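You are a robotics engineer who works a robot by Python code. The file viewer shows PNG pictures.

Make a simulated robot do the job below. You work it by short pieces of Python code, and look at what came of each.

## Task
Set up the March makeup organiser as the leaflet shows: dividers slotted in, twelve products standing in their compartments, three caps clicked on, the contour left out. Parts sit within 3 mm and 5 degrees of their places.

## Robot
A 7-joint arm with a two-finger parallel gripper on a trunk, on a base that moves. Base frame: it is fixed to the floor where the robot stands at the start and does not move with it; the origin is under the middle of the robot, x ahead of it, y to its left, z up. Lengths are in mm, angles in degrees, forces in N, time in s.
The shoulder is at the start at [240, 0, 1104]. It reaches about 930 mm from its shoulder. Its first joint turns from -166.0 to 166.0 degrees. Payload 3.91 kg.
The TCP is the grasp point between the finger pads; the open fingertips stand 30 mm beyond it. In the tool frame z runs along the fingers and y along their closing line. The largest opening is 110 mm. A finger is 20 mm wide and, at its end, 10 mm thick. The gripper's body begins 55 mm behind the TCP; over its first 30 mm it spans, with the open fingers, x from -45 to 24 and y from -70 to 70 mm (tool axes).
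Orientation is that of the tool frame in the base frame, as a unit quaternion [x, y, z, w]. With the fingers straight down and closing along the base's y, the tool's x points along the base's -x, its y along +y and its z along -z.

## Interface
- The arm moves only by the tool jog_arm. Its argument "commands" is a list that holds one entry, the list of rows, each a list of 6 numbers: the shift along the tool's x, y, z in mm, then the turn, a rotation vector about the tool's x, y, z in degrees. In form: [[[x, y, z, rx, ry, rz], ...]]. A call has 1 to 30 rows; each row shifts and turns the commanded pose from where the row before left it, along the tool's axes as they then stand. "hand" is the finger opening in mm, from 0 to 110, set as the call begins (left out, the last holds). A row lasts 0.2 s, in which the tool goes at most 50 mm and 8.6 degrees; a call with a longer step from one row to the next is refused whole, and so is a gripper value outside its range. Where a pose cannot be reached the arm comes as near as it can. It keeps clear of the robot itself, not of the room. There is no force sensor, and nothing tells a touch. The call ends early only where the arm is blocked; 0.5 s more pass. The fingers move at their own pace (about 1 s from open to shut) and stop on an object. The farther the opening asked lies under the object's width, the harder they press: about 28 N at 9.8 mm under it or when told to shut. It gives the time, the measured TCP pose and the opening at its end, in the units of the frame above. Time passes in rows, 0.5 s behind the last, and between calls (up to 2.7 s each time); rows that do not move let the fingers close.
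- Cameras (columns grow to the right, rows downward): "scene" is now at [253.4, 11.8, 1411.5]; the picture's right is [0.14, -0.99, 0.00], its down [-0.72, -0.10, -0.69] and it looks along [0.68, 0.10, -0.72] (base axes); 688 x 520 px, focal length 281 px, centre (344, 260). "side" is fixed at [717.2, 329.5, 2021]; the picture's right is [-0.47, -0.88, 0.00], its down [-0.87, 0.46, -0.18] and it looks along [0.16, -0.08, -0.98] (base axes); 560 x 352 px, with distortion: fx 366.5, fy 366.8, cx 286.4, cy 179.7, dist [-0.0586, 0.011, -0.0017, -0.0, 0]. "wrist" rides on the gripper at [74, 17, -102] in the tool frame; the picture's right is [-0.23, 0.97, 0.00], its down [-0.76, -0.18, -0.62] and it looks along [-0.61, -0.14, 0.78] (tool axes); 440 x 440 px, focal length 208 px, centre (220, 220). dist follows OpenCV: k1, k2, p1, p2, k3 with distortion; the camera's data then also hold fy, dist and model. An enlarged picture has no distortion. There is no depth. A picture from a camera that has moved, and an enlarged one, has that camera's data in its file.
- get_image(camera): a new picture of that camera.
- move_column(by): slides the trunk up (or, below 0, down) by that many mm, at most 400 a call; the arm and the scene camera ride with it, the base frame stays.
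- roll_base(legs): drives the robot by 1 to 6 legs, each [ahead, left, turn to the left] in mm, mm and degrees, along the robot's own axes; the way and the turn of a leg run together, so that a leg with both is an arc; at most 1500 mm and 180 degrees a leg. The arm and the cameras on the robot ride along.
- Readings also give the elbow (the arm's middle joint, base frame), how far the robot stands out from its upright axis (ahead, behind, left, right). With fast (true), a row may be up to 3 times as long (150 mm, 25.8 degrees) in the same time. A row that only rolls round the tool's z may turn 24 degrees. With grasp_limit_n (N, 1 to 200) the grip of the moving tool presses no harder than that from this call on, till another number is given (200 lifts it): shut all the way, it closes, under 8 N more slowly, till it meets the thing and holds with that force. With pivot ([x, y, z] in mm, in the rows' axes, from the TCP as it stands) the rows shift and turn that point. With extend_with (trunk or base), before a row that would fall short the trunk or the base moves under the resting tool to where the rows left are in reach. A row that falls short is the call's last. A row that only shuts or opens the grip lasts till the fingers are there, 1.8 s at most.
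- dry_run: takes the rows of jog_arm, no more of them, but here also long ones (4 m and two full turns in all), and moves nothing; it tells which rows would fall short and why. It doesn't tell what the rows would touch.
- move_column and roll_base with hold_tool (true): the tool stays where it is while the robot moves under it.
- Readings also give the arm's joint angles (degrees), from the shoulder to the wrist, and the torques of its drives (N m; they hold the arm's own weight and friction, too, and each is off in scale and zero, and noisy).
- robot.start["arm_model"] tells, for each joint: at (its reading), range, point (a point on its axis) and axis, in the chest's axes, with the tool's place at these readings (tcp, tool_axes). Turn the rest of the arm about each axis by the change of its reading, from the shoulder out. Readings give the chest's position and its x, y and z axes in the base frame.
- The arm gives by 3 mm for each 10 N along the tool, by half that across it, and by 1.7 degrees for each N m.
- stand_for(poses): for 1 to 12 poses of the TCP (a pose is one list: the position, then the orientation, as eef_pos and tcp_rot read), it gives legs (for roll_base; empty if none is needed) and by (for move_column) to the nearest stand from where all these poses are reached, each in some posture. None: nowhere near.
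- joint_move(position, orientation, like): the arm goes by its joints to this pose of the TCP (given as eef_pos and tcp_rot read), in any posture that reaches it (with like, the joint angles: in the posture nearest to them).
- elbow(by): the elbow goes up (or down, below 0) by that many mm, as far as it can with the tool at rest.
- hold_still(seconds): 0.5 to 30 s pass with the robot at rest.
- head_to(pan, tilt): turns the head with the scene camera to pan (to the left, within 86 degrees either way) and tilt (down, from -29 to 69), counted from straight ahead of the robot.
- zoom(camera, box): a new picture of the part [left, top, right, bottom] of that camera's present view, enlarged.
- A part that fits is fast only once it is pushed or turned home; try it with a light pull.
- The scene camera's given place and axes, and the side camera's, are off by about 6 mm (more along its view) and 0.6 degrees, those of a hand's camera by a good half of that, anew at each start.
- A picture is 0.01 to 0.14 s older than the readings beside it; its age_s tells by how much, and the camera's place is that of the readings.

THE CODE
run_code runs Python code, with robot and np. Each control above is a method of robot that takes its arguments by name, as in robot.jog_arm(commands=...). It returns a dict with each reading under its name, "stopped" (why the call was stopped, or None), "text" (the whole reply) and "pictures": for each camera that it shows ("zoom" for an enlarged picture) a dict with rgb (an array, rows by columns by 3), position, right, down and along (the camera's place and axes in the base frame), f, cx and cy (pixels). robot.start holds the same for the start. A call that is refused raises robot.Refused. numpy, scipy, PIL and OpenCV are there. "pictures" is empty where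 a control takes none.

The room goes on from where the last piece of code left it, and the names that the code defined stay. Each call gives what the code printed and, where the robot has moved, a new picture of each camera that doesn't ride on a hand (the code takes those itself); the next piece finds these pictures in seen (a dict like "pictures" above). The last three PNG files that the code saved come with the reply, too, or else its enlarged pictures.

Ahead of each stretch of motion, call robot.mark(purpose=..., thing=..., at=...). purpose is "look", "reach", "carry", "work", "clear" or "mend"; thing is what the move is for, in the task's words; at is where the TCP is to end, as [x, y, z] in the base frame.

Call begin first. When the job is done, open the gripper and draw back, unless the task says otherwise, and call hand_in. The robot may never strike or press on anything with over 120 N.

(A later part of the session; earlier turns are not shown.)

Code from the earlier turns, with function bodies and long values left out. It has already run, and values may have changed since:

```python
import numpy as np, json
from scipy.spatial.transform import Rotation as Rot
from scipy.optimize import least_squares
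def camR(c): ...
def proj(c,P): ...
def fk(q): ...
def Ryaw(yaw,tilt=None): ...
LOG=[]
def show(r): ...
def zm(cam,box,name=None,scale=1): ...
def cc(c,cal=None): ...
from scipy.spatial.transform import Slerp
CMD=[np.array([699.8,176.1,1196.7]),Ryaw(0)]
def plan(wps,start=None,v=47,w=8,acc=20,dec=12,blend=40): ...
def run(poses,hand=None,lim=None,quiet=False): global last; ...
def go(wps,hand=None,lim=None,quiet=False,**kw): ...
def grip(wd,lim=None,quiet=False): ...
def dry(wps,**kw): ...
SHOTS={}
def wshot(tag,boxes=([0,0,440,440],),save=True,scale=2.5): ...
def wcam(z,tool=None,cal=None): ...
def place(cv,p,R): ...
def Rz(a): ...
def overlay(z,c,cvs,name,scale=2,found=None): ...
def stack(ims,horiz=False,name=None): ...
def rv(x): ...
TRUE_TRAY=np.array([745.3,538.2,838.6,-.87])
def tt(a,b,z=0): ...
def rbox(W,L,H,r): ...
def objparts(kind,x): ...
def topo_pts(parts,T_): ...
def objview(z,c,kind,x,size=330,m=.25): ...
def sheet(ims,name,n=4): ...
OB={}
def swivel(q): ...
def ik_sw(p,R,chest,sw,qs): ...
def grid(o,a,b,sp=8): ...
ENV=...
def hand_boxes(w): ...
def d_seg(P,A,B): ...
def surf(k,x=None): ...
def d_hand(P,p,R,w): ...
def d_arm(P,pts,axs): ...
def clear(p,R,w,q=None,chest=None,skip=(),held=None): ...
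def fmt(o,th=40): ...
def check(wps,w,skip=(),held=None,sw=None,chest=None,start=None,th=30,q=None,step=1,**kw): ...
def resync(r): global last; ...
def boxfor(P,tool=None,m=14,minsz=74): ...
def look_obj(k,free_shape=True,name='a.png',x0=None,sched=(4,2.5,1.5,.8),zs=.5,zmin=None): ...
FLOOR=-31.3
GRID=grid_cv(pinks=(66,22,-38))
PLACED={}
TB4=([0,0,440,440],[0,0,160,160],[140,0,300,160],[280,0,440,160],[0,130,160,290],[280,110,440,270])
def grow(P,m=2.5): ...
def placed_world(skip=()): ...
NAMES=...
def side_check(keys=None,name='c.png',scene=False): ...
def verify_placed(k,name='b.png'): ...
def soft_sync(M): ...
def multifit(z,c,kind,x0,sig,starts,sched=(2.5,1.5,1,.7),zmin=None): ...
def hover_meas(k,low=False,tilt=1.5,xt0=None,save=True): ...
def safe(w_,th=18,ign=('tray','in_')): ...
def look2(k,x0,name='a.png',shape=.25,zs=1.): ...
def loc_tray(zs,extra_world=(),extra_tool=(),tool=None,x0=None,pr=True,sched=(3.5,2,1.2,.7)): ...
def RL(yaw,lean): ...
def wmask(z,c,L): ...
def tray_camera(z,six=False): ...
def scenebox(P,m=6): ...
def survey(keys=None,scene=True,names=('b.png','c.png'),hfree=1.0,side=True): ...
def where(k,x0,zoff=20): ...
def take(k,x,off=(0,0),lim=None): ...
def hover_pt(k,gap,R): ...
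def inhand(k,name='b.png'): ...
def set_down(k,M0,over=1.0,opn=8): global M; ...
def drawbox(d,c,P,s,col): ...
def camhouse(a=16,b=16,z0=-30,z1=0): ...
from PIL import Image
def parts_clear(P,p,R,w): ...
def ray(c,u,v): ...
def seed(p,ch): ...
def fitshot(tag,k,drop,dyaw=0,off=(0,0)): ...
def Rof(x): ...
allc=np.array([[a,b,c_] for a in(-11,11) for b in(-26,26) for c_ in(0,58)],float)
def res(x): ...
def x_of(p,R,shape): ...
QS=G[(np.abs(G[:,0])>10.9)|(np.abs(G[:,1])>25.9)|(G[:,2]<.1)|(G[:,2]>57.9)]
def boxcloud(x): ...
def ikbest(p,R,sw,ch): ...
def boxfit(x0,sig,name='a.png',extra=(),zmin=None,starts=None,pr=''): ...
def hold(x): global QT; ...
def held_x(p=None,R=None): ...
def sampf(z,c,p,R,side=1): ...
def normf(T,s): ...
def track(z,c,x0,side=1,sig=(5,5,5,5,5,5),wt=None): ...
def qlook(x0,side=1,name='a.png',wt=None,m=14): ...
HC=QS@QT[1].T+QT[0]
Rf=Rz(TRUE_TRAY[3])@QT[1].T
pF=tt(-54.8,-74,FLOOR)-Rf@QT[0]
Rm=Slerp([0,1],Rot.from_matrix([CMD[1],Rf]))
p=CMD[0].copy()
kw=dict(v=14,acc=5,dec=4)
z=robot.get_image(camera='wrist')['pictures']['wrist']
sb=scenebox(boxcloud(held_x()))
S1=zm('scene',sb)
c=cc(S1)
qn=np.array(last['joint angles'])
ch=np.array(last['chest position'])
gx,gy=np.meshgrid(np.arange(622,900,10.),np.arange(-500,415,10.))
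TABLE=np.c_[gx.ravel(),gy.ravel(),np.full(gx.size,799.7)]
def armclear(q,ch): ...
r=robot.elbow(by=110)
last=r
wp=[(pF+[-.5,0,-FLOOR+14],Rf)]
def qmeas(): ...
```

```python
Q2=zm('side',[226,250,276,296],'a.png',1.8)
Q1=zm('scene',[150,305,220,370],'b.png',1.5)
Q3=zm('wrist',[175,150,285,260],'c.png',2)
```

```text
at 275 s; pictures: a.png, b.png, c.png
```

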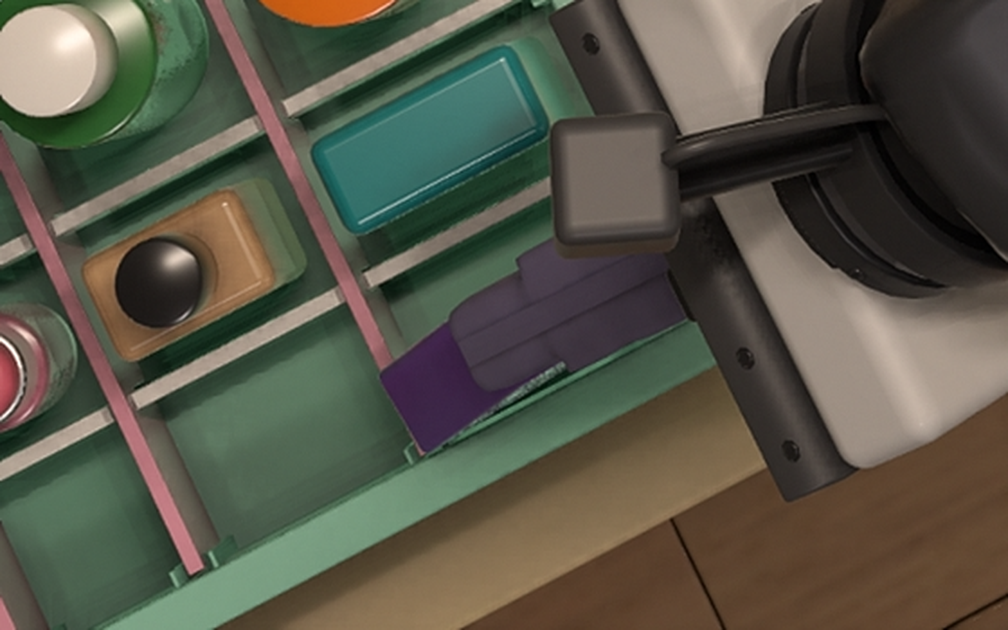

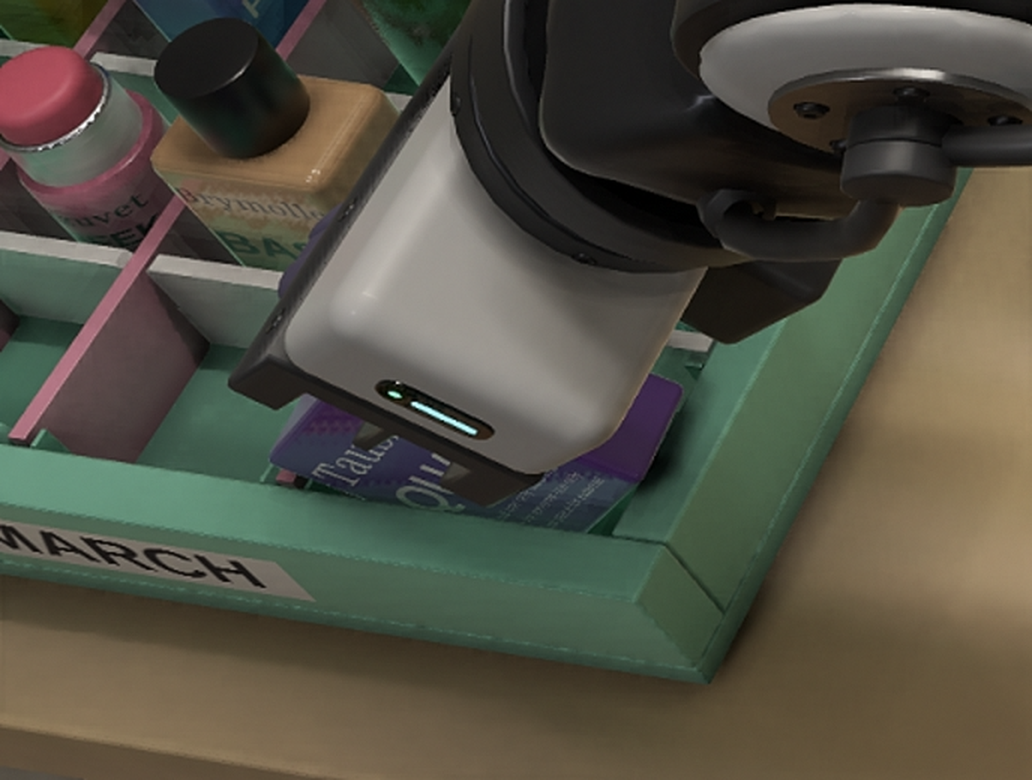

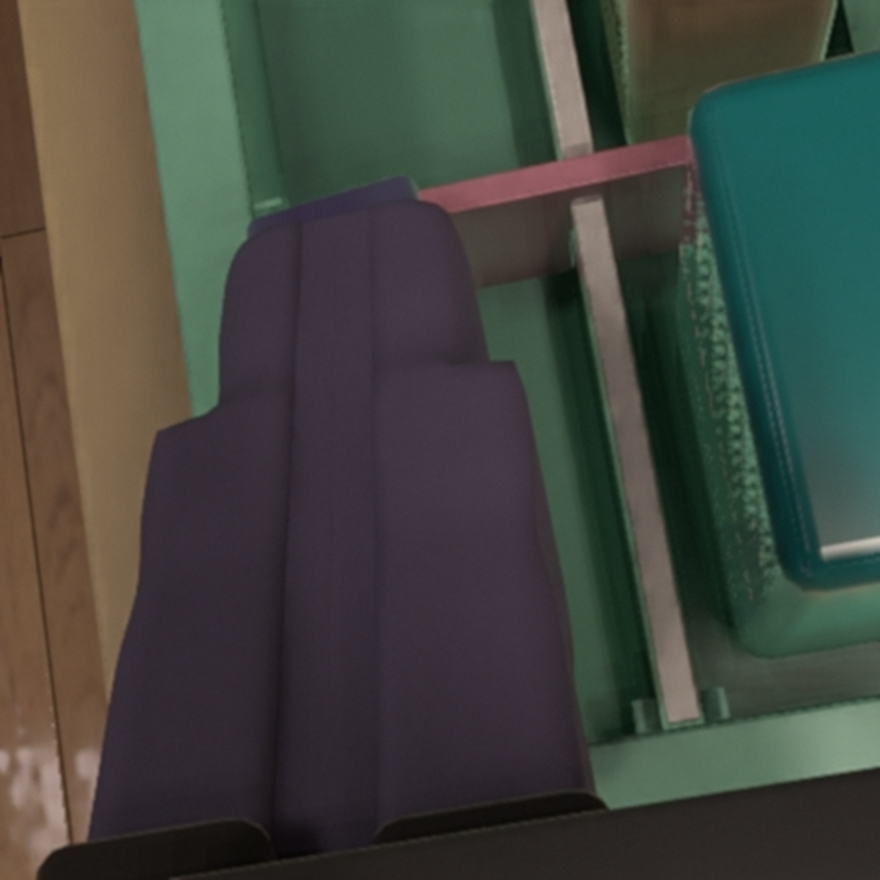

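```python
import linecache,re
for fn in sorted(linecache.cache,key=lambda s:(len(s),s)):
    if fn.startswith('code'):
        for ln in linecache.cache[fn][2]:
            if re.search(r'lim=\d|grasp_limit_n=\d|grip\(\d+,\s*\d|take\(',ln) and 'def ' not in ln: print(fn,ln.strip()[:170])
c1=cc(Q1);c2=cc(Q2)
uv=np.array([[270,457],[636,482],[683,385],[303,394]])/1.5
uv2=np.array([[378,374],[424,457]])/1.8
lc=np.array([[-11,26,58],[-11,-26,0],[11,-26,0],[11,26,58]],float);lc2=np.array([[11,26,58],[-11,26,58]],float)
def res(x):
    A=allc@Rof(x).T+x[:3];zz=np.sort(A[:,2])[:2]
    return np.r_[(proj(c1,lc@Rof(x).T+x[:3])-uv).ravel(),(proj(c2,lc2@Rof(x).T+x[:3])-uv2).ravel(),(zz-806.6)*2]
s=least_squares(res,[683,455,825,0,-45,0]);xq=np.r_[s.x,OB['quad'][6:]];print(s.x,s.fun.round(1));print(Rof(xq).T.round(2))
print(((allc@Rof(xq).T+xq[:3]-TRUE_TRAY[:3])@Rz(TRUE_TRAY[3])).round(1))
stack([objview(Q1,c1,'box',xq,600,.2),objview(Q2,c2,'box',xq,600,.2)],True,'a.png')
```

```text
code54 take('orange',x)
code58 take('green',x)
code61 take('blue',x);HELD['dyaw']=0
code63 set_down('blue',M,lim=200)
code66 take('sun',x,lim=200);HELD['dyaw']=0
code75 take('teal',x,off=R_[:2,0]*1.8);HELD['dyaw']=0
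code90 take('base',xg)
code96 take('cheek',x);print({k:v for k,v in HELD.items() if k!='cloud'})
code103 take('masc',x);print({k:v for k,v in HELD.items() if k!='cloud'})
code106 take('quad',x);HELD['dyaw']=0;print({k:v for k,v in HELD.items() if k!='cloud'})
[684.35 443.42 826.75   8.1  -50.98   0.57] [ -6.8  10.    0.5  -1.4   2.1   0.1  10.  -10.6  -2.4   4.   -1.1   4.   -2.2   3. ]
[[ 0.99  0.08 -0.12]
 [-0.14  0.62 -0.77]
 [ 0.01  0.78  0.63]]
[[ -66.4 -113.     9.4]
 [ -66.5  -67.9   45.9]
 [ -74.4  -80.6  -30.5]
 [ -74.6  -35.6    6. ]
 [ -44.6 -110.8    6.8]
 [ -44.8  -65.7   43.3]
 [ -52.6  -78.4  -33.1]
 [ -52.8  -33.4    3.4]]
at 275 s; pictures: a.png
```

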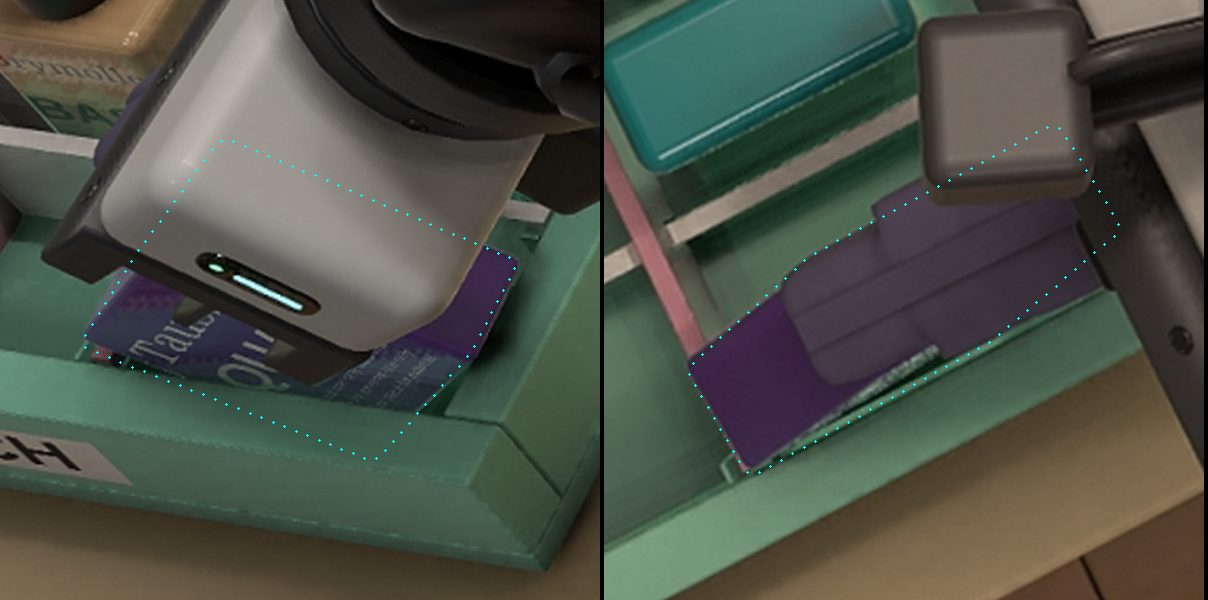

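```python
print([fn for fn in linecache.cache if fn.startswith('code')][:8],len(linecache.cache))
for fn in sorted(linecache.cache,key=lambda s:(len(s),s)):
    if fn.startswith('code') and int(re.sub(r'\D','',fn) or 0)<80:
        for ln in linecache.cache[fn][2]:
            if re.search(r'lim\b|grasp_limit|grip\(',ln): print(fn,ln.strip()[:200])
for l in LOG[:70]:
    d=l[2];print('%.1f'%d['time'],l[0].round(0),'w',d['gripper_width'],end=' | ')
```

```text
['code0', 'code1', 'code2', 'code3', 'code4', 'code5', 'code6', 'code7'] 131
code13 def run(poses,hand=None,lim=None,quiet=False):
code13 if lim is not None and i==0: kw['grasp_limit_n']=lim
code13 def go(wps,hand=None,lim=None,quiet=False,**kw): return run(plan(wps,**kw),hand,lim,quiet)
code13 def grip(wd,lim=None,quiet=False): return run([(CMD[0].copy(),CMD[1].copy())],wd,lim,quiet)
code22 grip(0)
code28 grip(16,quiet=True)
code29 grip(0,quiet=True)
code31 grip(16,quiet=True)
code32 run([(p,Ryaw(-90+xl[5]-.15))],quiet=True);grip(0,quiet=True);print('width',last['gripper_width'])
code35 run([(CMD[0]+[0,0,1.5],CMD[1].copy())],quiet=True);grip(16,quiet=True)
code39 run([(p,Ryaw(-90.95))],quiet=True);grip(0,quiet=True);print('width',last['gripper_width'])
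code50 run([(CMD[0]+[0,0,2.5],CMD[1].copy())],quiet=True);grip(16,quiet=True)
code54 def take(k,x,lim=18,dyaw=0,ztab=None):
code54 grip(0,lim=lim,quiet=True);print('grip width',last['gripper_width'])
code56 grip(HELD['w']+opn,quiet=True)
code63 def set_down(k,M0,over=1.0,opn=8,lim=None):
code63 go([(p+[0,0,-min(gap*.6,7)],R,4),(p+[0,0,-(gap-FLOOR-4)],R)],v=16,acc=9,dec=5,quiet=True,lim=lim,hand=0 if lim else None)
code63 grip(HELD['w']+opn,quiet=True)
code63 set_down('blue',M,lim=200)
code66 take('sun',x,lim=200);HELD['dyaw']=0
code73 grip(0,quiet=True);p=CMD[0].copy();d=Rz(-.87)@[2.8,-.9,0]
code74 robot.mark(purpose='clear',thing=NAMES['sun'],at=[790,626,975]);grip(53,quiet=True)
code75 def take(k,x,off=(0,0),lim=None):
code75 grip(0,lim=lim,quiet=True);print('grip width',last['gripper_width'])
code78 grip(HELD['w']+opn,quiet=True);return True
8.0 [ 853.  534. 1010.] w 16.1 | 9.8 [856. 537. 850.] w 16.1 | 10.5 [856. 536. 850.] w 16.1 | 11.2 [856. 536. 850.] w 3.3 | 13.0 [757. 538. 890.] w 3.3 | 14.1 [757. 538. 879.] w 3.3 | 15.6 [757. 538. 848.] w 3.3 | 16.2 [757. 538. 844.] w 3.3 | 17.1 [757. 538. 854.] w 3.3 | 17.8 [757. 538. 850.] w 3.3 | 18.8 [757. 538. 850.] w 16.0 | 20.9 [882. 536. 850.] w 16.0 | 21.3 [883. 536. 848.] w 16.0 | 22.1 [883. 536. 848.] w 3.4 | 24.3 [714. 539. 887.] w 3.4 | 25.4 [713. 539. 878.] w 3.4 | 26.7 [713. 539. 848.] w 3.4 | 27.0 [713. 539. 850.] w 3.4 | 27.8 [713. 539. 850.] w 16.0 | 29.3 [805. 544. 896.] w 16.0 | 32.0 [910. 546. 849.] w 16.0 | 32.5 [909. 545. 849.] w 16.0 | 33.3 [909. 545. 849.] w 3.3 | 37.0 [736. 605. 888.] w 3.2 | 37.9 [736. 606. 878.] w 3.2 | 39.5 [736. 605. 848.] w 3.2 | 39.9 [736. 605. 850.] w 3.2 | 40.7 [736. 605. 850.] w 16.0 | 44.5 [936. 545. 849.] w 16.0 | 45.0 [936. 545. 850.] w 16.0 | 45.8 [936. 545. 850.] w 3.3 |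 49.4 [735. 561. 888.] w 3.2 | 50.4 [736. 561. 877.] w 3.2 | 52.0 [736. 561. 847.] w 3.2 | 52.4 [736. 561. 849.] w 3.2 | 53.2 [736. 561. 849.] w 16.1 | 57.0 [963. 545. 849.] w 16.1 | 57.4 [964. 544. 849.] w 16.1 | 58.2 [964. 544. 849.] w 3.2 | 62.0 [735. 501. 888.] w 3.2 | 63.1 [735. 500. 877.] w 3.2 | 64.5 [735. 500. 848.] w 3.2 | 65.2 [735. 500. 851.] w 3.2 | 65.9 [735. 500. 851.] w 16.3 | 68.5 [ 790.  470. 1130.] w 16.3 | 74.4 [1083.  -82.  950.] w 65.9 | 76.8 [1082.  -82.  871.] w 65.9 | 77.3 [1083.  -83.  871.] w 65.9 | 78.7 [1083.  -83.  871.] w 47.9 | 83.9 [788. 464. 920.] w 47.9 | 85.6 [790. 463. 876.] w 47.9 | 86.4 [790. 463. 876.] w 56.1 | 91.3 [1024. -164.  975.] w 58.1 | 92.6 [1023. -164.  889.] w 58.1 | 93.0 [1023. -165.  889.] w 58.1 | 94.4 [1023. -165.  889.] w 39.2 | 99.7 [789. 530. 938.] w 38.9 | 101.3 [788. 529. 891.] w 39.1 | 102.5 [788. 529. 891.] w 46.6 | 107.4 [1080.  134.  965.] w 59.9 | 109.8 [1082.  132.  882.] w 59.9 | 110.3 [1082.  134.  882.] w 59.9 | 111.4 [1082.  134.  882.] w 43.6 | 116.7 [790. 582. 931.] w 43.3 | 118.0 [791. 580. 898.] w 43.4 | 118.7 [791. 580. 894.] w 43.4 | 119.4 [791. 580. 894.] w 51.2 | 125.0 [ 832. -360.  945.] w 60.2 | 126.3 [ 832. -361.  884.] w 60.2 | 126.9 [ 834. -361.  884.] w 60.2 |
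at 275 s; pictures: none, as the robot has not moved
```

```python
ENV['quad']=boxcloud(xq)
Rv=Ryaw(-90.87)
wp=[(tt(-61,-58,100),Rv)]
kw=dict(v=30,acc=12,dec=8)
w=check(wp,34,th=45,**kw)
robot.mark(purpose='mend',thing=NAMES['quad'],at=[float(v) for v in tt(-62,-54,42).round()])
go(wp,hand=36,**kw)
print('sw',swivel(np.array(last['joint angles'])))
Q1=zm('scene',[160,310,215,360],'b.png',1.5)
z=robot.get_image(camera='wrist')['pictures']['wrist'];Image.fromarray(z['rgb']).resize((880,880)).save('c.png')
Q3=zm('wrist',boxfor(boxcloud(xq),m=22),'a.png',2)
```

```text
10 rows; sw -13 ikerr 0.0 qmin [ -12.   72.  -97.   94. -122.   48.   15.] qmax [  19.   79.  -83.  121. -100.   98.   18.] {'hand-in_teal': 9, 'hand-quad': 9, 'hand-in_base': 40}
t 277.0 p [683.3 480.7 939.6] yaw -90.81 tilt [ 0.08 -0.08] w 36.2 stopped None
   q [-11.3, 92.1, -94.2, 94.4, -88.4, 85.6, 16.1] elbow [746.0, 122.3, 1170.2] base [155.6, 22.4, -0.4] chest [297.2, 20.1, 1160.3] tq [-0.13, 18.33, 7.93, -0.95, 0.01, -0.04, 0.1]
   meas-cmd [-0.13 -0.43  1.  ] [ 0.08 -0.08  0.06]
sw 4.41760458075465
at 277 s; pictures: scene, side, b.png, c.png, a.png
```

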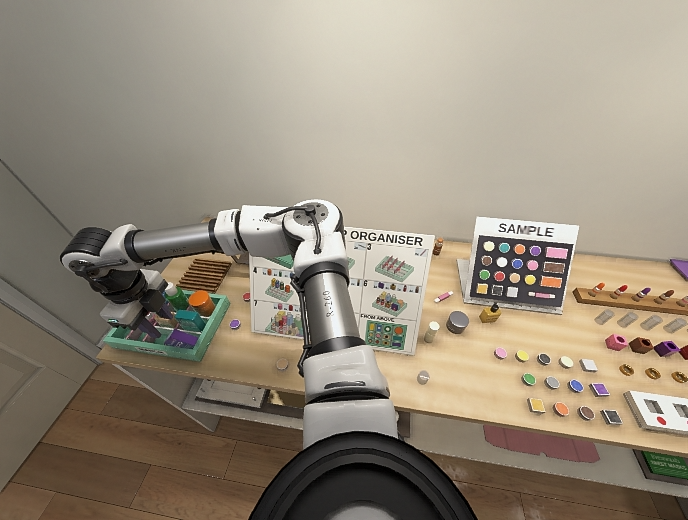

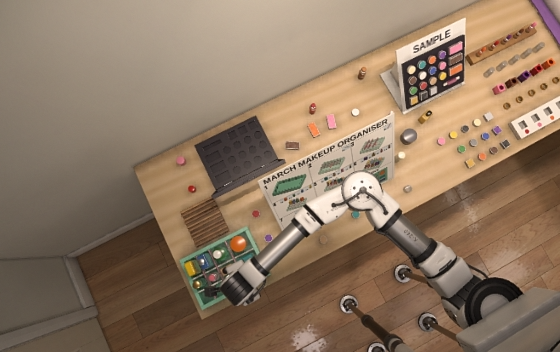

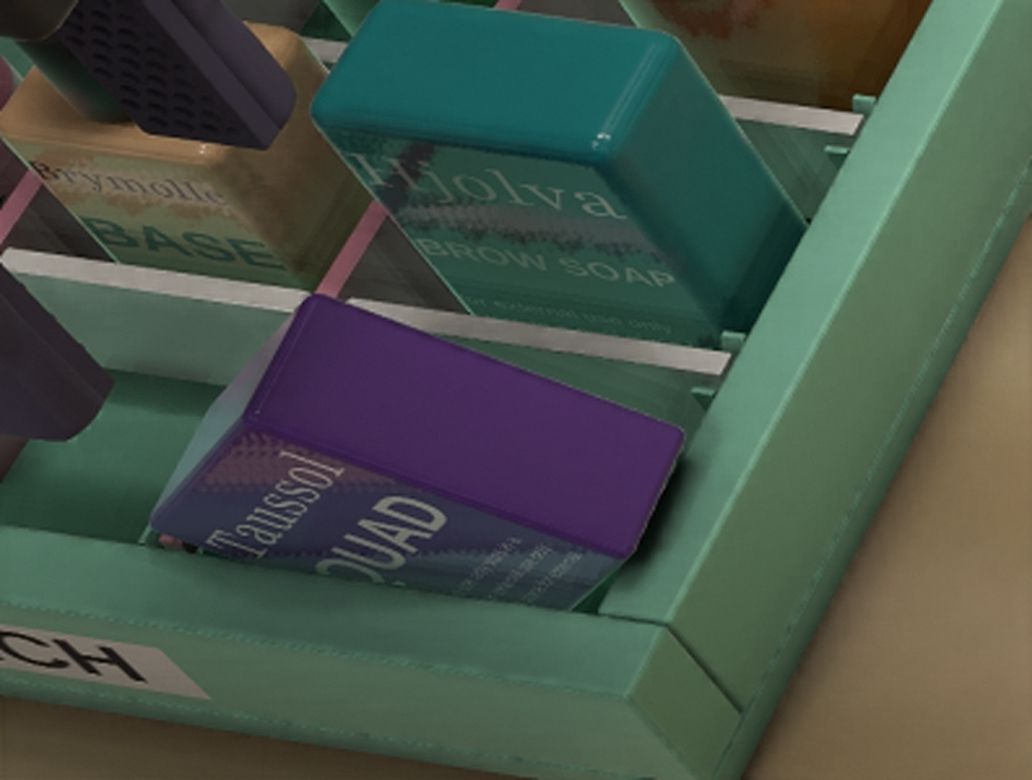

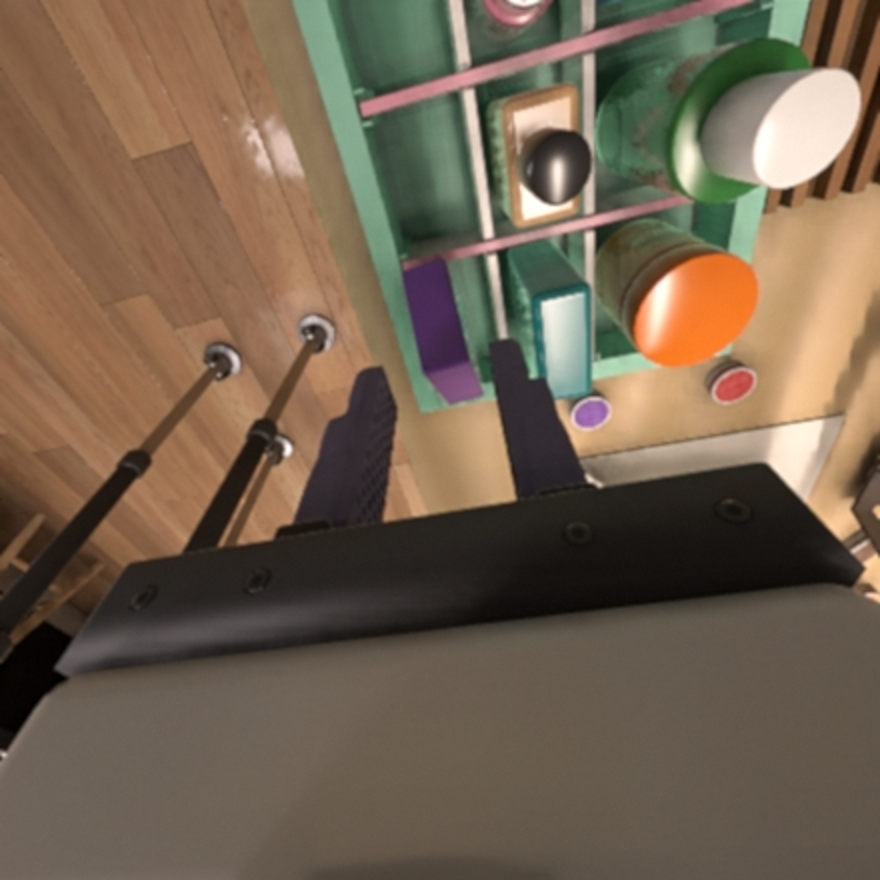

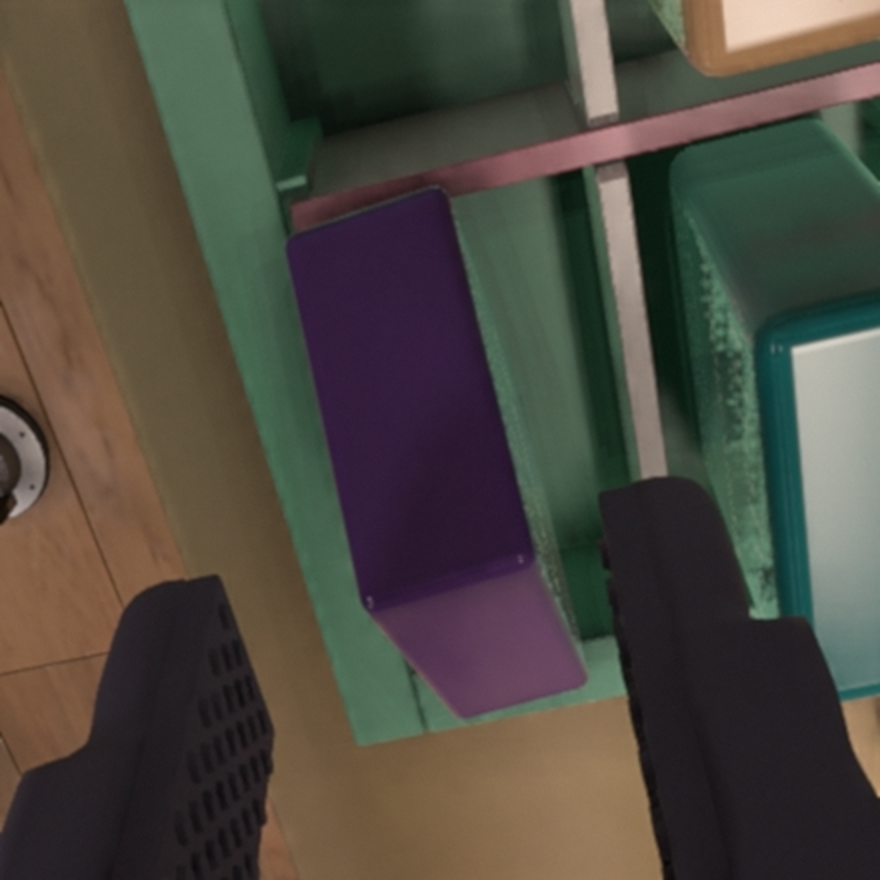

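```python
def wrist_in_tray(extra=()):
    zs=wshot('wt_%d'%len(SHOTS),list(TB4),save=False);xt,Rt=loc_tray(zs,placed_world()+list(extra));return xt,Rt
def to_true(c,xt,Rt):
    R=Rz(TRUE_TRAY[3])@Rt.T;d=dict(c);d['position']=R@(c['position']-xt[:3])+TRUE_TRAY[:3];d['right'],d['down'],d['along']=(R@camR(c)).T;return d
xt,Rt=wrist_in_tray([grow(p,1.3) for p in objparts('box',xq)])
Q3['w']=last['gripper_width'];c3=to_true(wcam(Q3,CMD),xt,Rt);c1=cc(Q1)
l3=np.array([[-11,26,58],[11,26,58],[11,-26,58],[-11,-26,58],[11,-26,0],[-11,-26,0]],float)*[.96,.985,1];u3=np.array([[286,238],[443,183],[534,562],[367,612],[588,684],[460,720]])/2
l1=np.array([[-11,26,58],[-11,-26,58],[11,-26,58],[11,-26,0],[-11,-26,0]],float)*[.96,.985,1];u1=np.array([[149,528],[245,417],[314,291],[686,428],[630,561]])/1.5
for l in (l1,l3): l[:,2]=.4+l[:,2]*57/58
def res(x):
    return np.r_[(proj(c3,l3@Rof(x).T+x[:3])-u3).ravel(),(proj(c1,l1@Rof(x).T+x[:3]+x[6:9])-u1).ravel(),x[6:9]*2]
s=least_squares(res,np.r_[xq[:6],0,0,0]);xq=np.r_[s.x[:6],OB['quad'][6:]];print(s.x,s.fun.round(1));print((Rz(TRUE_TRAY[3]).T@Rof(xq)).T.round(3))
print(((allc@Rof(xq).T+xq[:3]-TRUE_TRAY[:3])@Rz(TRUE_TRAY[3])).round(1))
stack([objview(Q1,c1,'box',xq,600,.2),objview(Q3,c3,'box',xq,600,.2)],True,'a.png')
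```

```text
tray seen [744.94 538.32 836.68  -0.07   0.36  -0.93] n 214 med 0.26 inl 0.92 vs reading [-0.46 -0.23 -1.12]
[685.16 442.89 825.82   3.73 -48.83  -3.02  -0.04   0.66   0.27] [-0.6 -0.9  0.6 -0.1  0.7  0.  -0.9 -0.7  0.8  1.  -0.8  0.7 -1.6  0.1 -0.   1.4  0.6 -0.6  1.9  1.6 -0.2 -2.3 -0.1  1.3  0.5]
[[ 1.    0.08 -0.  ]
 [-0.05  0.66 -0.75]
 [-0.06  0.75  0.66]]
[[ -68.2 -114.1    6.8]
 [ -71.6  -70.5   45. ]
 [ -71.   -80.   -32.4]
 [ -74.4  -36.5    5.8]
 [ -46.3 -112.4    6.8]
 [ -49.7  -68.8   44.9]
 [ -49.1  -78.3  -32.4]
 [ -52.5  -34.7    5.7]]
at 277 s; pictures: a.png
```

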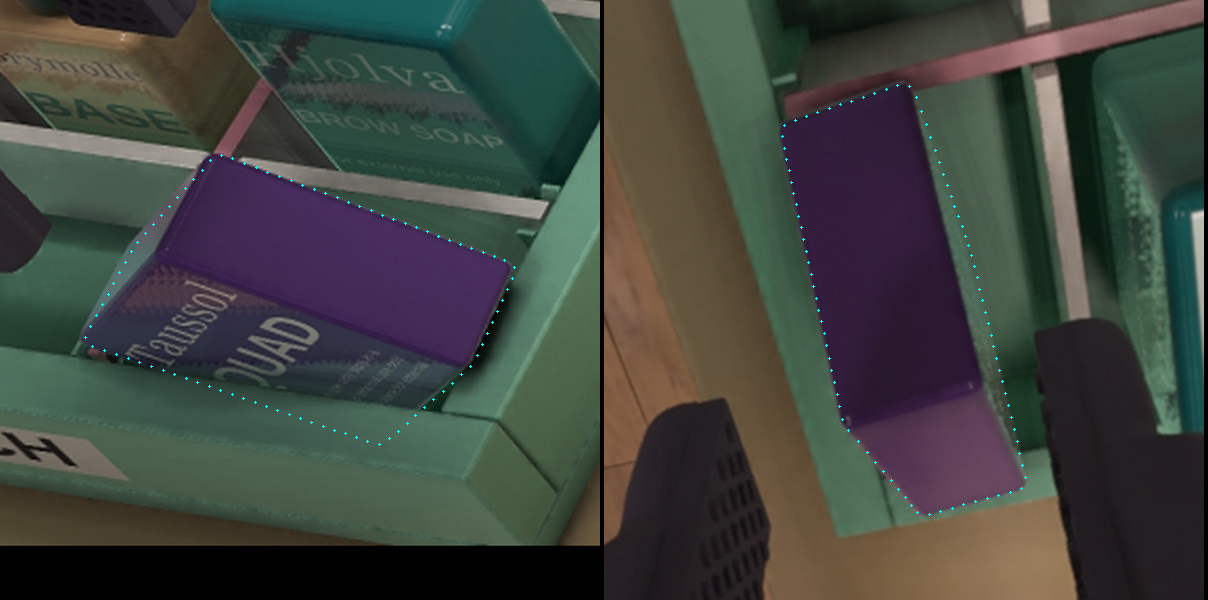

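```python
def from_true(p,xt,Rt): return Rt@Rz(TRUE_TRAY[3]).T@(np.array(p)-TRUE_TRAY[:3])+xt[:3]
Rq_=Rof(xq);yq=np.degrees(np.arctan2(Rq_[1,0],Rq_[0,0]));Rg=Ryaw(yq-90)
tip=xq[:3]+Rq_@[0,6.7,42.6];pG=tip+[0,0,30];print(yq,(tip-TRUE_TRAY[:3])@Rz(TRUE_TRAY[3]))
pGc=pG+(xt[:3]-TRUE_TRAY[:3])*[1,1,.7]
ENV['quad']=boxcloud(xq)
wp=[(pGc+[0,0,38],Rg,8),(pGc,Rg)];kw=dict(v=22,acc=10,dec=6)
w=check(wp,33,th=45,**kw);assert min(w.values())>3
go(wp,hand=33,**kw)
xt,Rt=wrist_in_tray([grow(p,1.3) for p in objparts('box',xq)])
x0=x_of(from_true(xq[:3],xt,Rt),Rt@Rz(TRUE_TRAY[3]).T@Rq_,xq[6:])
z=wshot('q_%d'%len(SHOTS),[boxfor(boxcloud(x0),m=22)],save=False)[0];c=wcam(z,CMD);objview(z,c,'box',x0,700,.25).save('a.png')
print('centre in tool',CMD[1].T@(x0[:3]+Rof(x0)@[0,0,29]-CMD[0]),'tip in box',Rof(x0).T@(CMD[0]+30*CMD[1][:,2]-x0[:3]))
```

```text
3.6620757354628357 [-61.51 -59.8   10.16]
6 rows; sw 4 ikerr 0.0 qmin [-12.  88. -99.  93. -93.  81.  12.] qmax [-11.  92. -95.  94. -89.  85.  15.] {'hand-quad': 5, 'hand-in_teal': 7, 'hand-tray': 9, 'hand-in_base': 23, 'hand-in_green': 43}
t 278.5 p [680.6 478.1 878.6] yaw -86.35 tilt [-0.08 -0.08] w 33.1 stopped None
   q [-11.8, 87.7, -99.0, 93.8, -92.9, 81.2, 12.2] elbow [744.1, 128.2, 1139.5] base [155.6, 22.4, -0.4] chest [297.2, 20.2, 1160.3] tq [-0.42, 18.01, 8.5, -0.64, -0.07, -0.12, 0.02]
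   meas-cmd [-1.93 -1.36  1.18] [-0.08 -0.08 -0.01]
tray seen [746.93 538.93 836.8    0.08   0.09  -0.77] n 147 med 0.43 inl 0.83 vs reading [ 0.09 -0.36 -0.86]
centre in tool [-14.3    2.15  34.37] tip in box [-2.14  6.14 42.64]
at 279 s; pictures: scene, side, a.png
```

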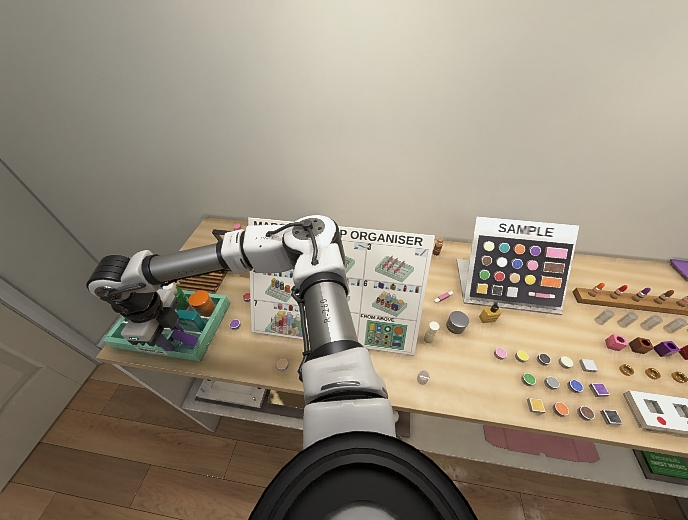

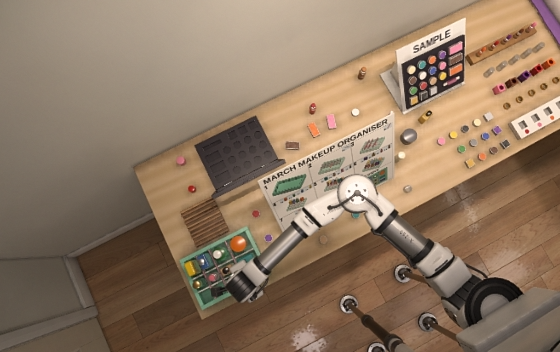

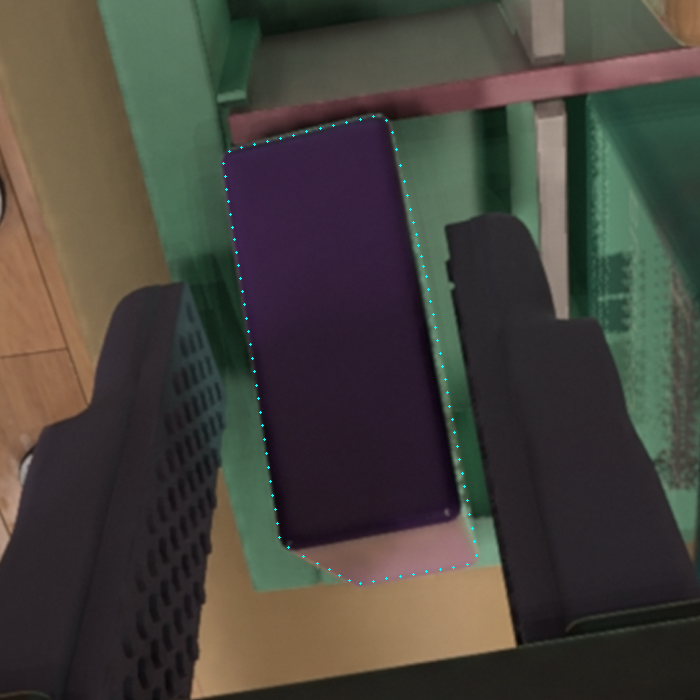

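```python
Rb0=Rt.T@Rof(x0);cen0=Rt.T@(x0[:3]+Rof(x0)@[0,0,29]-xt[:3]);print(cen0)
th0=np.degrees(np.arccos(Rb0[2,2]));yw0=np.degrees(np.arctan2(Rb0[1,0],Rb0[0,0]))
def wallclear(cen,R):
    A=(QS-[0,0,29])@R.T+cen;up=np.maximum(A[:,2],0)
    d=lambda s:np.min(np.where(s>0,np.hypot(s,up),np.where(up>0,up,s)))
    return np.array([d(A[:,1]+110),d(-38-A[:,1]),d(A[:,0]+74),d(-34-A[:,0]),A[:,2].min()-FLOOR])
Bp=[]
for f,L_ in zip([0,.08,.22,.38,.54,.70,.84,.95,1.],[4,7,8,8,8,8,7.5,6.5,6]):
    th=th0*(1-f);R=Rz(yw0*(1-min(1,f*1.6)))@rv([-th,0,0]);zc=FLOOR+L_+29*np.cos(np.radians(th))+26*np.sin(np.radians(th));a=cen0[0]+(-54.7-cen0[0])*min(1,.25+f*2)
    best=max(np.arange(-78,-60,.5),key=lambda b:min(min(wallclear([a,b,zc],R)[:2]),7.5)-.05*abs(b+74));Bp.append((np.array([a,best,zc]),R));print(round(th),Bp[-1][0],wallclear(*Bp[-1]))
```

```text
[-60.36 -74.41   6.27]
49 [-58.95 -73.5   11.35] [ 5.47  5.74  2.   11.73  4.  ]
45 [-58.04 -72.5   14.59] [ 7.55  8.3   3.52 11.23  7.  ]
38 [-56.46 -70.    15.57] [ 7.66  8.43  5.51 10.09  8.  ]
30 [-54.7  -67.    14.86] [6.33 6.46 7.67 8.71 8.  ]
23 [-54.7  -68.    13.44] [6.76 6.82 8.06 9.32 8.  ]
15 [-54.7  -70.    11.34] [7.5  7.93 8.3  9.7  8.  ]
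8 [-54.7  -72.5    8.47] [7.79 9.34 8.3  9.7  7.5 ]
2 [-54.7  -74.     5.28] [ 8.79 10.2   8.3   9.7   6.5 ]
0 [-54.7 -74.    3.7] [10.  10.   8.3  9.7  6. ]
at 279 s; pictures: none, as the robot has not moved
```

```python
run([(CMD[0]+CMD[1]@[0,1.9,0],CMD[1].copy())],quiet=True)
pt=CMD[1].T@(x0[:3]-CMD[0]);Rtb=CMD[1].T@Rof(x0);ct=pt+Rtb@[0,0,29];ct[1]=0
ang=np.arctan2(Rtb[0,2],-Rtb[2,2]);Zb=np.array([np.sin(ang),0,-np.cos(ang)]);Xb=np.array([0,1.,0]);Rtb=np.c_[Xb,np.cross(Zb,Xb),Zb];QT=(ct-Rtb@[0,0,29],Rtb);print(np.degrees(ang),ct)
poses=[]
for cen,R in Bp:
    Rw=Rt@R@Rtb.T;poses.append((Rt@cen+xt[:3]+[0,0,.4]-Rw@ct,Rw))
print([fmt(clear(p_,R_,22,skip=('quad',)),12) for p_,R_ in poses])
grip(0,quiet=True);print(last['gripper_width'])
assert 20<last['gripper_width']<23
run(poses)
print('sw',swivel(np.array(last['joint angles'])))
x,xt,Rt,bq=qmeas()
```

```text
48.83106897168831 [-14.3    0.    34.37]
[{'hand-in_teal': 9}, {'hand-in_teal': 8}, {'hand-in_teal': 7}, {'hand-in_teal': 5}, {'hand-in_teal': 4}, {'hand-in_teal': 4}, {'hand-in_teal': 4}, {'hand-in_teal': 4, 'hand-tray': 10}, {'hand-in_teal': 4, 'hand-tray': 8}]
21.2
t 281.9 p [691.5 448.2 874.8] yaw -90.73 tilt [43.21 -0.45] w 21.2 stopped None
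   q [20.3, 70.1, -102.8, 118.8, -126.5, 41.3, 17.6] elbow [725.0, -66.1, 1032.1] base [155.5, 22.4, -0.4] chest [297.2, 20.2, 1160.3] tq [-0.4, 12.76, 8.2, 2.62, -0.19, -0.92, -0.04]
   meas-cmd [ 0.42 -0.96  0.57] [0.05 0.07 0.03]
sw -11.505037237426134
held delta [-0.17 -1.02  0.69  0.03 -0.35 -0.01] [25, 24, 23, 22]
tray seen [745.16 539.62 837.51  -0.    -0.03  -0.84] n 319 med 0.28 inl 0.94 vs reading [ 0.19  0.65 -0.64]
bottom in tray [-53.03 -75.72 -24.92] yaw 0.11288913040698678
at 282 s; pictures: scene, side, a.png
```

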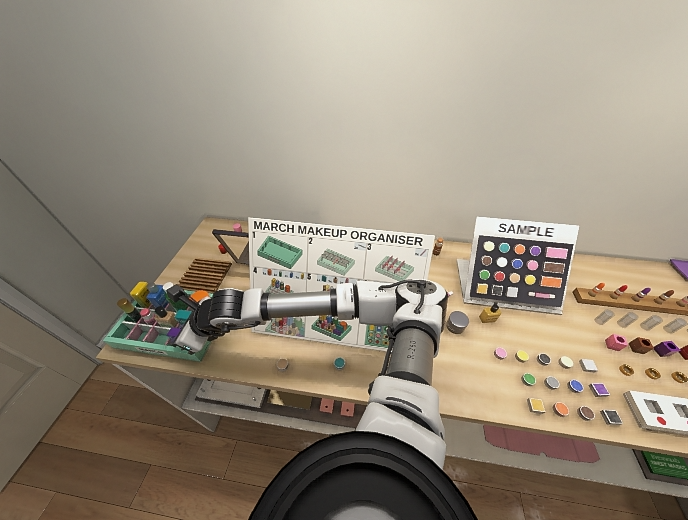

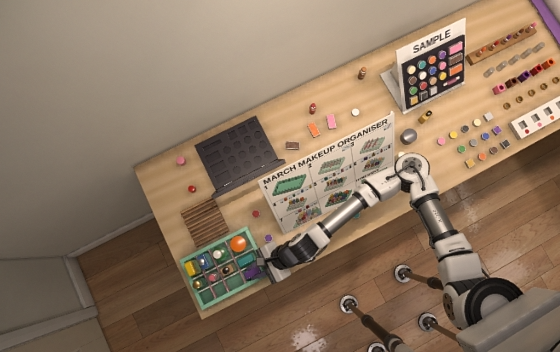

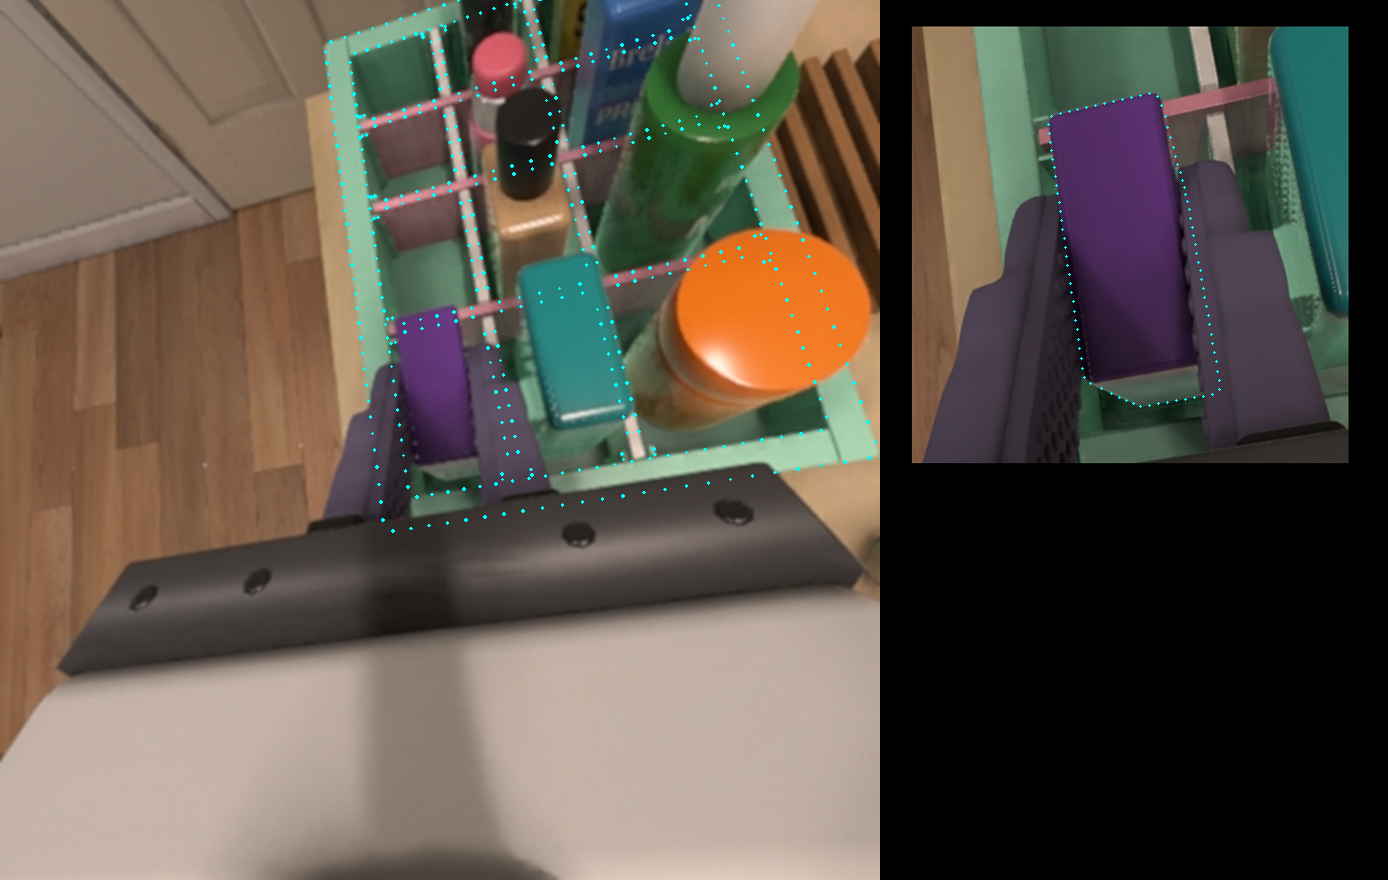

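```python
hold(x);d=Rt@np.array([-54.5-bq[0],-74-bq[1],0])*.9;p=CMD[0].copy();h=bq[2]-FLOOR
run([(p+d+[0,0,-h*.4],CMD[1].copy()),(p+d+[0,0,-h-.2],CMD[1].copy())])
x,xt,Rt,bq=qmeas()
if np.linalg.norm(bq[:2]-[-54,-74])<1.6 and last['gripper_width']>20:
    robot.mark(purpose='clear',thing=NAMES['quad'],at=[float(v) for v in (CMD[0]-45*CMD[1][:,2]).round()])
    grip(26);x,xt,Rt,bq=qmeas()
S1=zm('side',[226,250,276,296],'b.png',1.6)
```

```text
t 282.6 p [689.6 448.8 868.4] yaw -90.80 tilt [43.09 -0.48] w 21.2 stopped None
   q [20.2, 69.4, -103.3, 118.3, -127.3, 41.1, 17.6] elbow [722.2, -61.5, 1027.8] base [155.6, 22.4, -0.4] chest [297.2, 20.2, 1160.3] tq [-0.03, 12.45, 7.91, 2.9, -0.25, -0.9, -0.02]
   meas-cmd [-0.18 -1.93  0.74] [-0.13  0.1  -0.04]
held delta [-0.03  0.03  0.03  0.07  0.09 -0.  ] [25, 25, 25, 22]
tray seen [745.96 539.75 837.68   0.02  -0.1   -0.88] n 292 med 0.26 inl 0.97 vs reading [ 0.51  0.01 -0.33]
bottom in tray [-55.17 -74.34 -31.54] yaw 0.21924916291013652
t 283.4 p [689.7 448.7 868.4] yaw -90.80 tilt [43.09 -0.48] w 26.0 stopped None
   q [20.2, 69.4, -103.4, 118.3, -127.3, 41.1, 17.5] elbow [722.2, -61.5, 1027.8] base [155.6, 22.4, -0.4] chest [297.2, 20.2, 1160.3] tq [-0.17, 12.68, 7.97, 2.57, -0.21, -0.86, 0.01]
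   meas-cmd [-0.08 -2.03  0.74] [-0.13  0.1  -0.04]
held delta [-0.05  0.06 -0.21  0.1   0.05  0.01] [27, 27, 27, 25]
tray seen [745.77 539.95 837.62  -0.03  -0.1   -0.86] n 294 med 0.26 inl 0.97 vs reading [ 0.4   0.13 -0.39]
bottom in tray [-55.03 -74.44 -31.79] yaw 0.2336242940469394
at 283 s; pictures: scene, side, a.png, b.png
```

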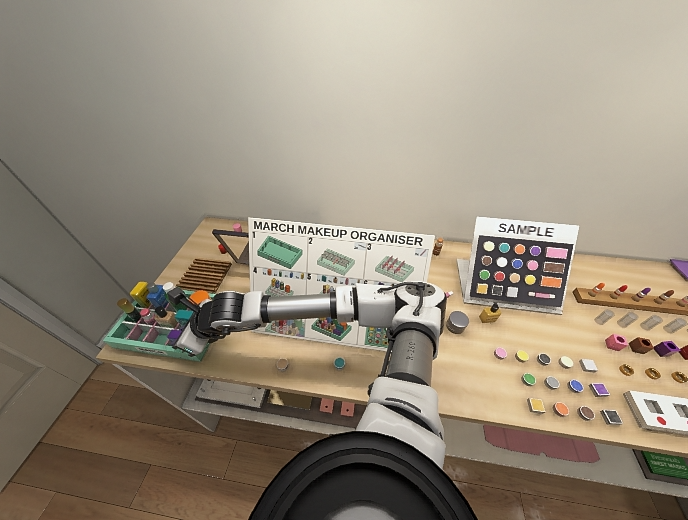

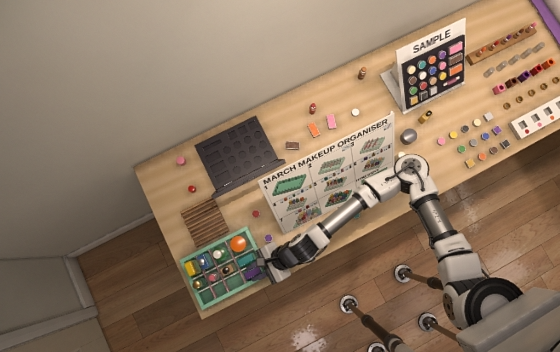

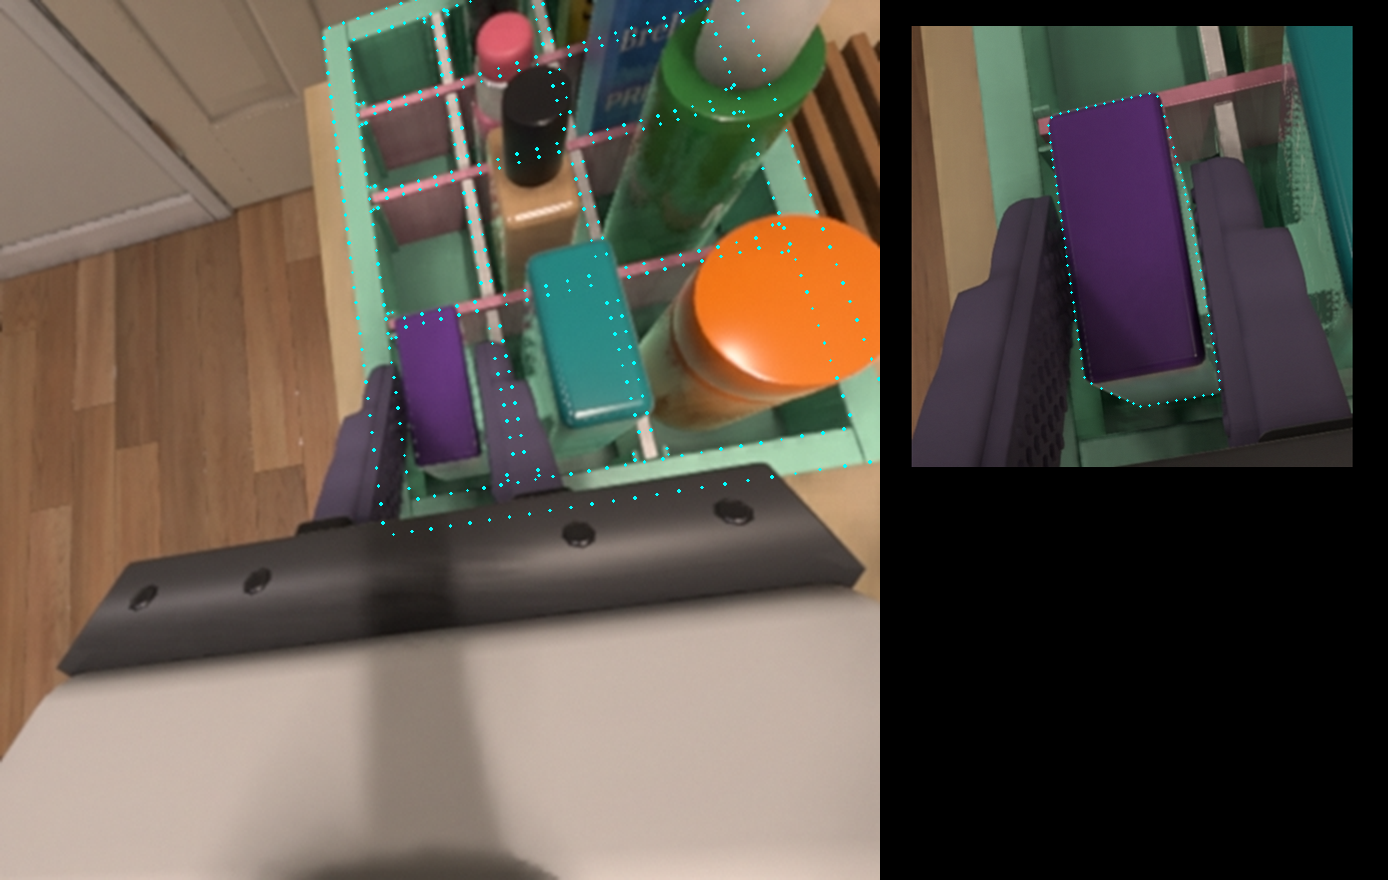

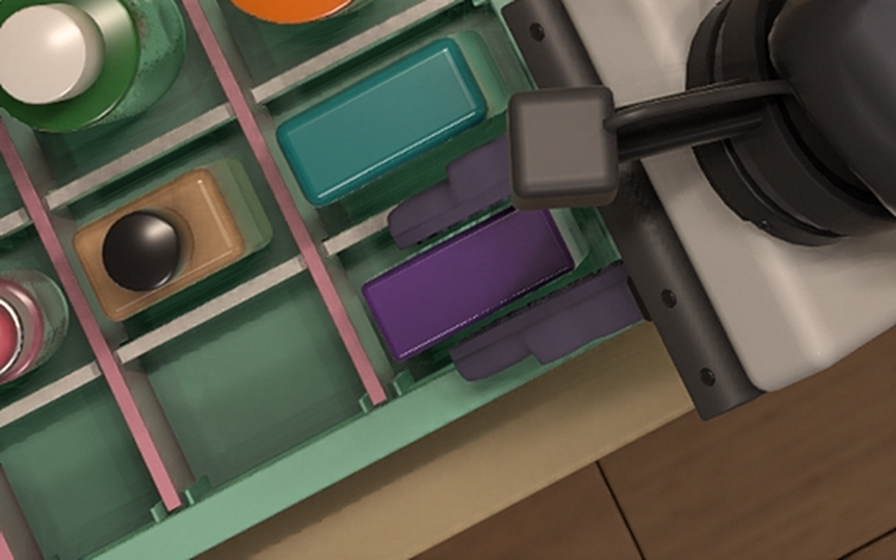

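```python
xp=OB['quad'].copy();xp[:3]=tt(-55,-74.4,FLOOR);xp[3]=TRUE_TRAY[3];xp[4:6]=0;PLACED['quad']=xp;ENV['in_quad']=surf('quad',xp);ENV.pop('quad',None)
gl=OB['glow'];Rgl=Ryaw(-14);p=CMD[0].copy();Rn=CMD[1].copy();Sl=Slerp([0,1],Rot.from_matrix([Rn,Rgl]))
wp=[(p-52*Rn[:,2]+[0,0,8],Rn,14),([705,250,975],Sl(.4).as_matrix(),60),([740,-120,990],Sl(.92).as_matrix(),80),([gl[0]-8,gl[1]+3,970],Rgl,40),([gl[0],gl[1],912],Rgl)]
kw=dict(acc=12,dec=9)
w=check(wp,26,th=45,**kw)
for sw in(-20,5):
    q=np.array(last['joint angles']);o=[]
    for p_,R_ in plan(wp,**kw):
        q,e=ik_sw(p_,R_,np.array(last['chest position']),sw,q);o.append(min(list(armclear(q,np.array(last['chest position']))[1].values())+[70]))
    print(sw,o)
r=dry(wp,**kw)
```

```text
24 rows; sw -12 ikerr 0.0 qmin [  21.   70. -103.   86. -127.   41. -157.] qmax [ 85.  83. -80. 133. -79. 102.  17.] {'hand-in_quad': 1, 'hand-in_teal': 3, 'hand-tray': 7, 'hand-glow': 22, 'hand-in_base': 38}
-20 [50, 54, 60, 70, 70, 70, 70, 70, 70, 70, 70, 70, 70, 70, 70, 70, 70, 70, 70, 70, 70, 70, 70, 70]
5 [70, 70, 70, 70, 70, 70, 70, 70, 70, 70, 70, 70, 70, 70, 70, 70, 70, 70, 70, 70, 70, 70, 70, 70]
24 rows
every row is in reach
at 283 s; pictures: scene, side
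```

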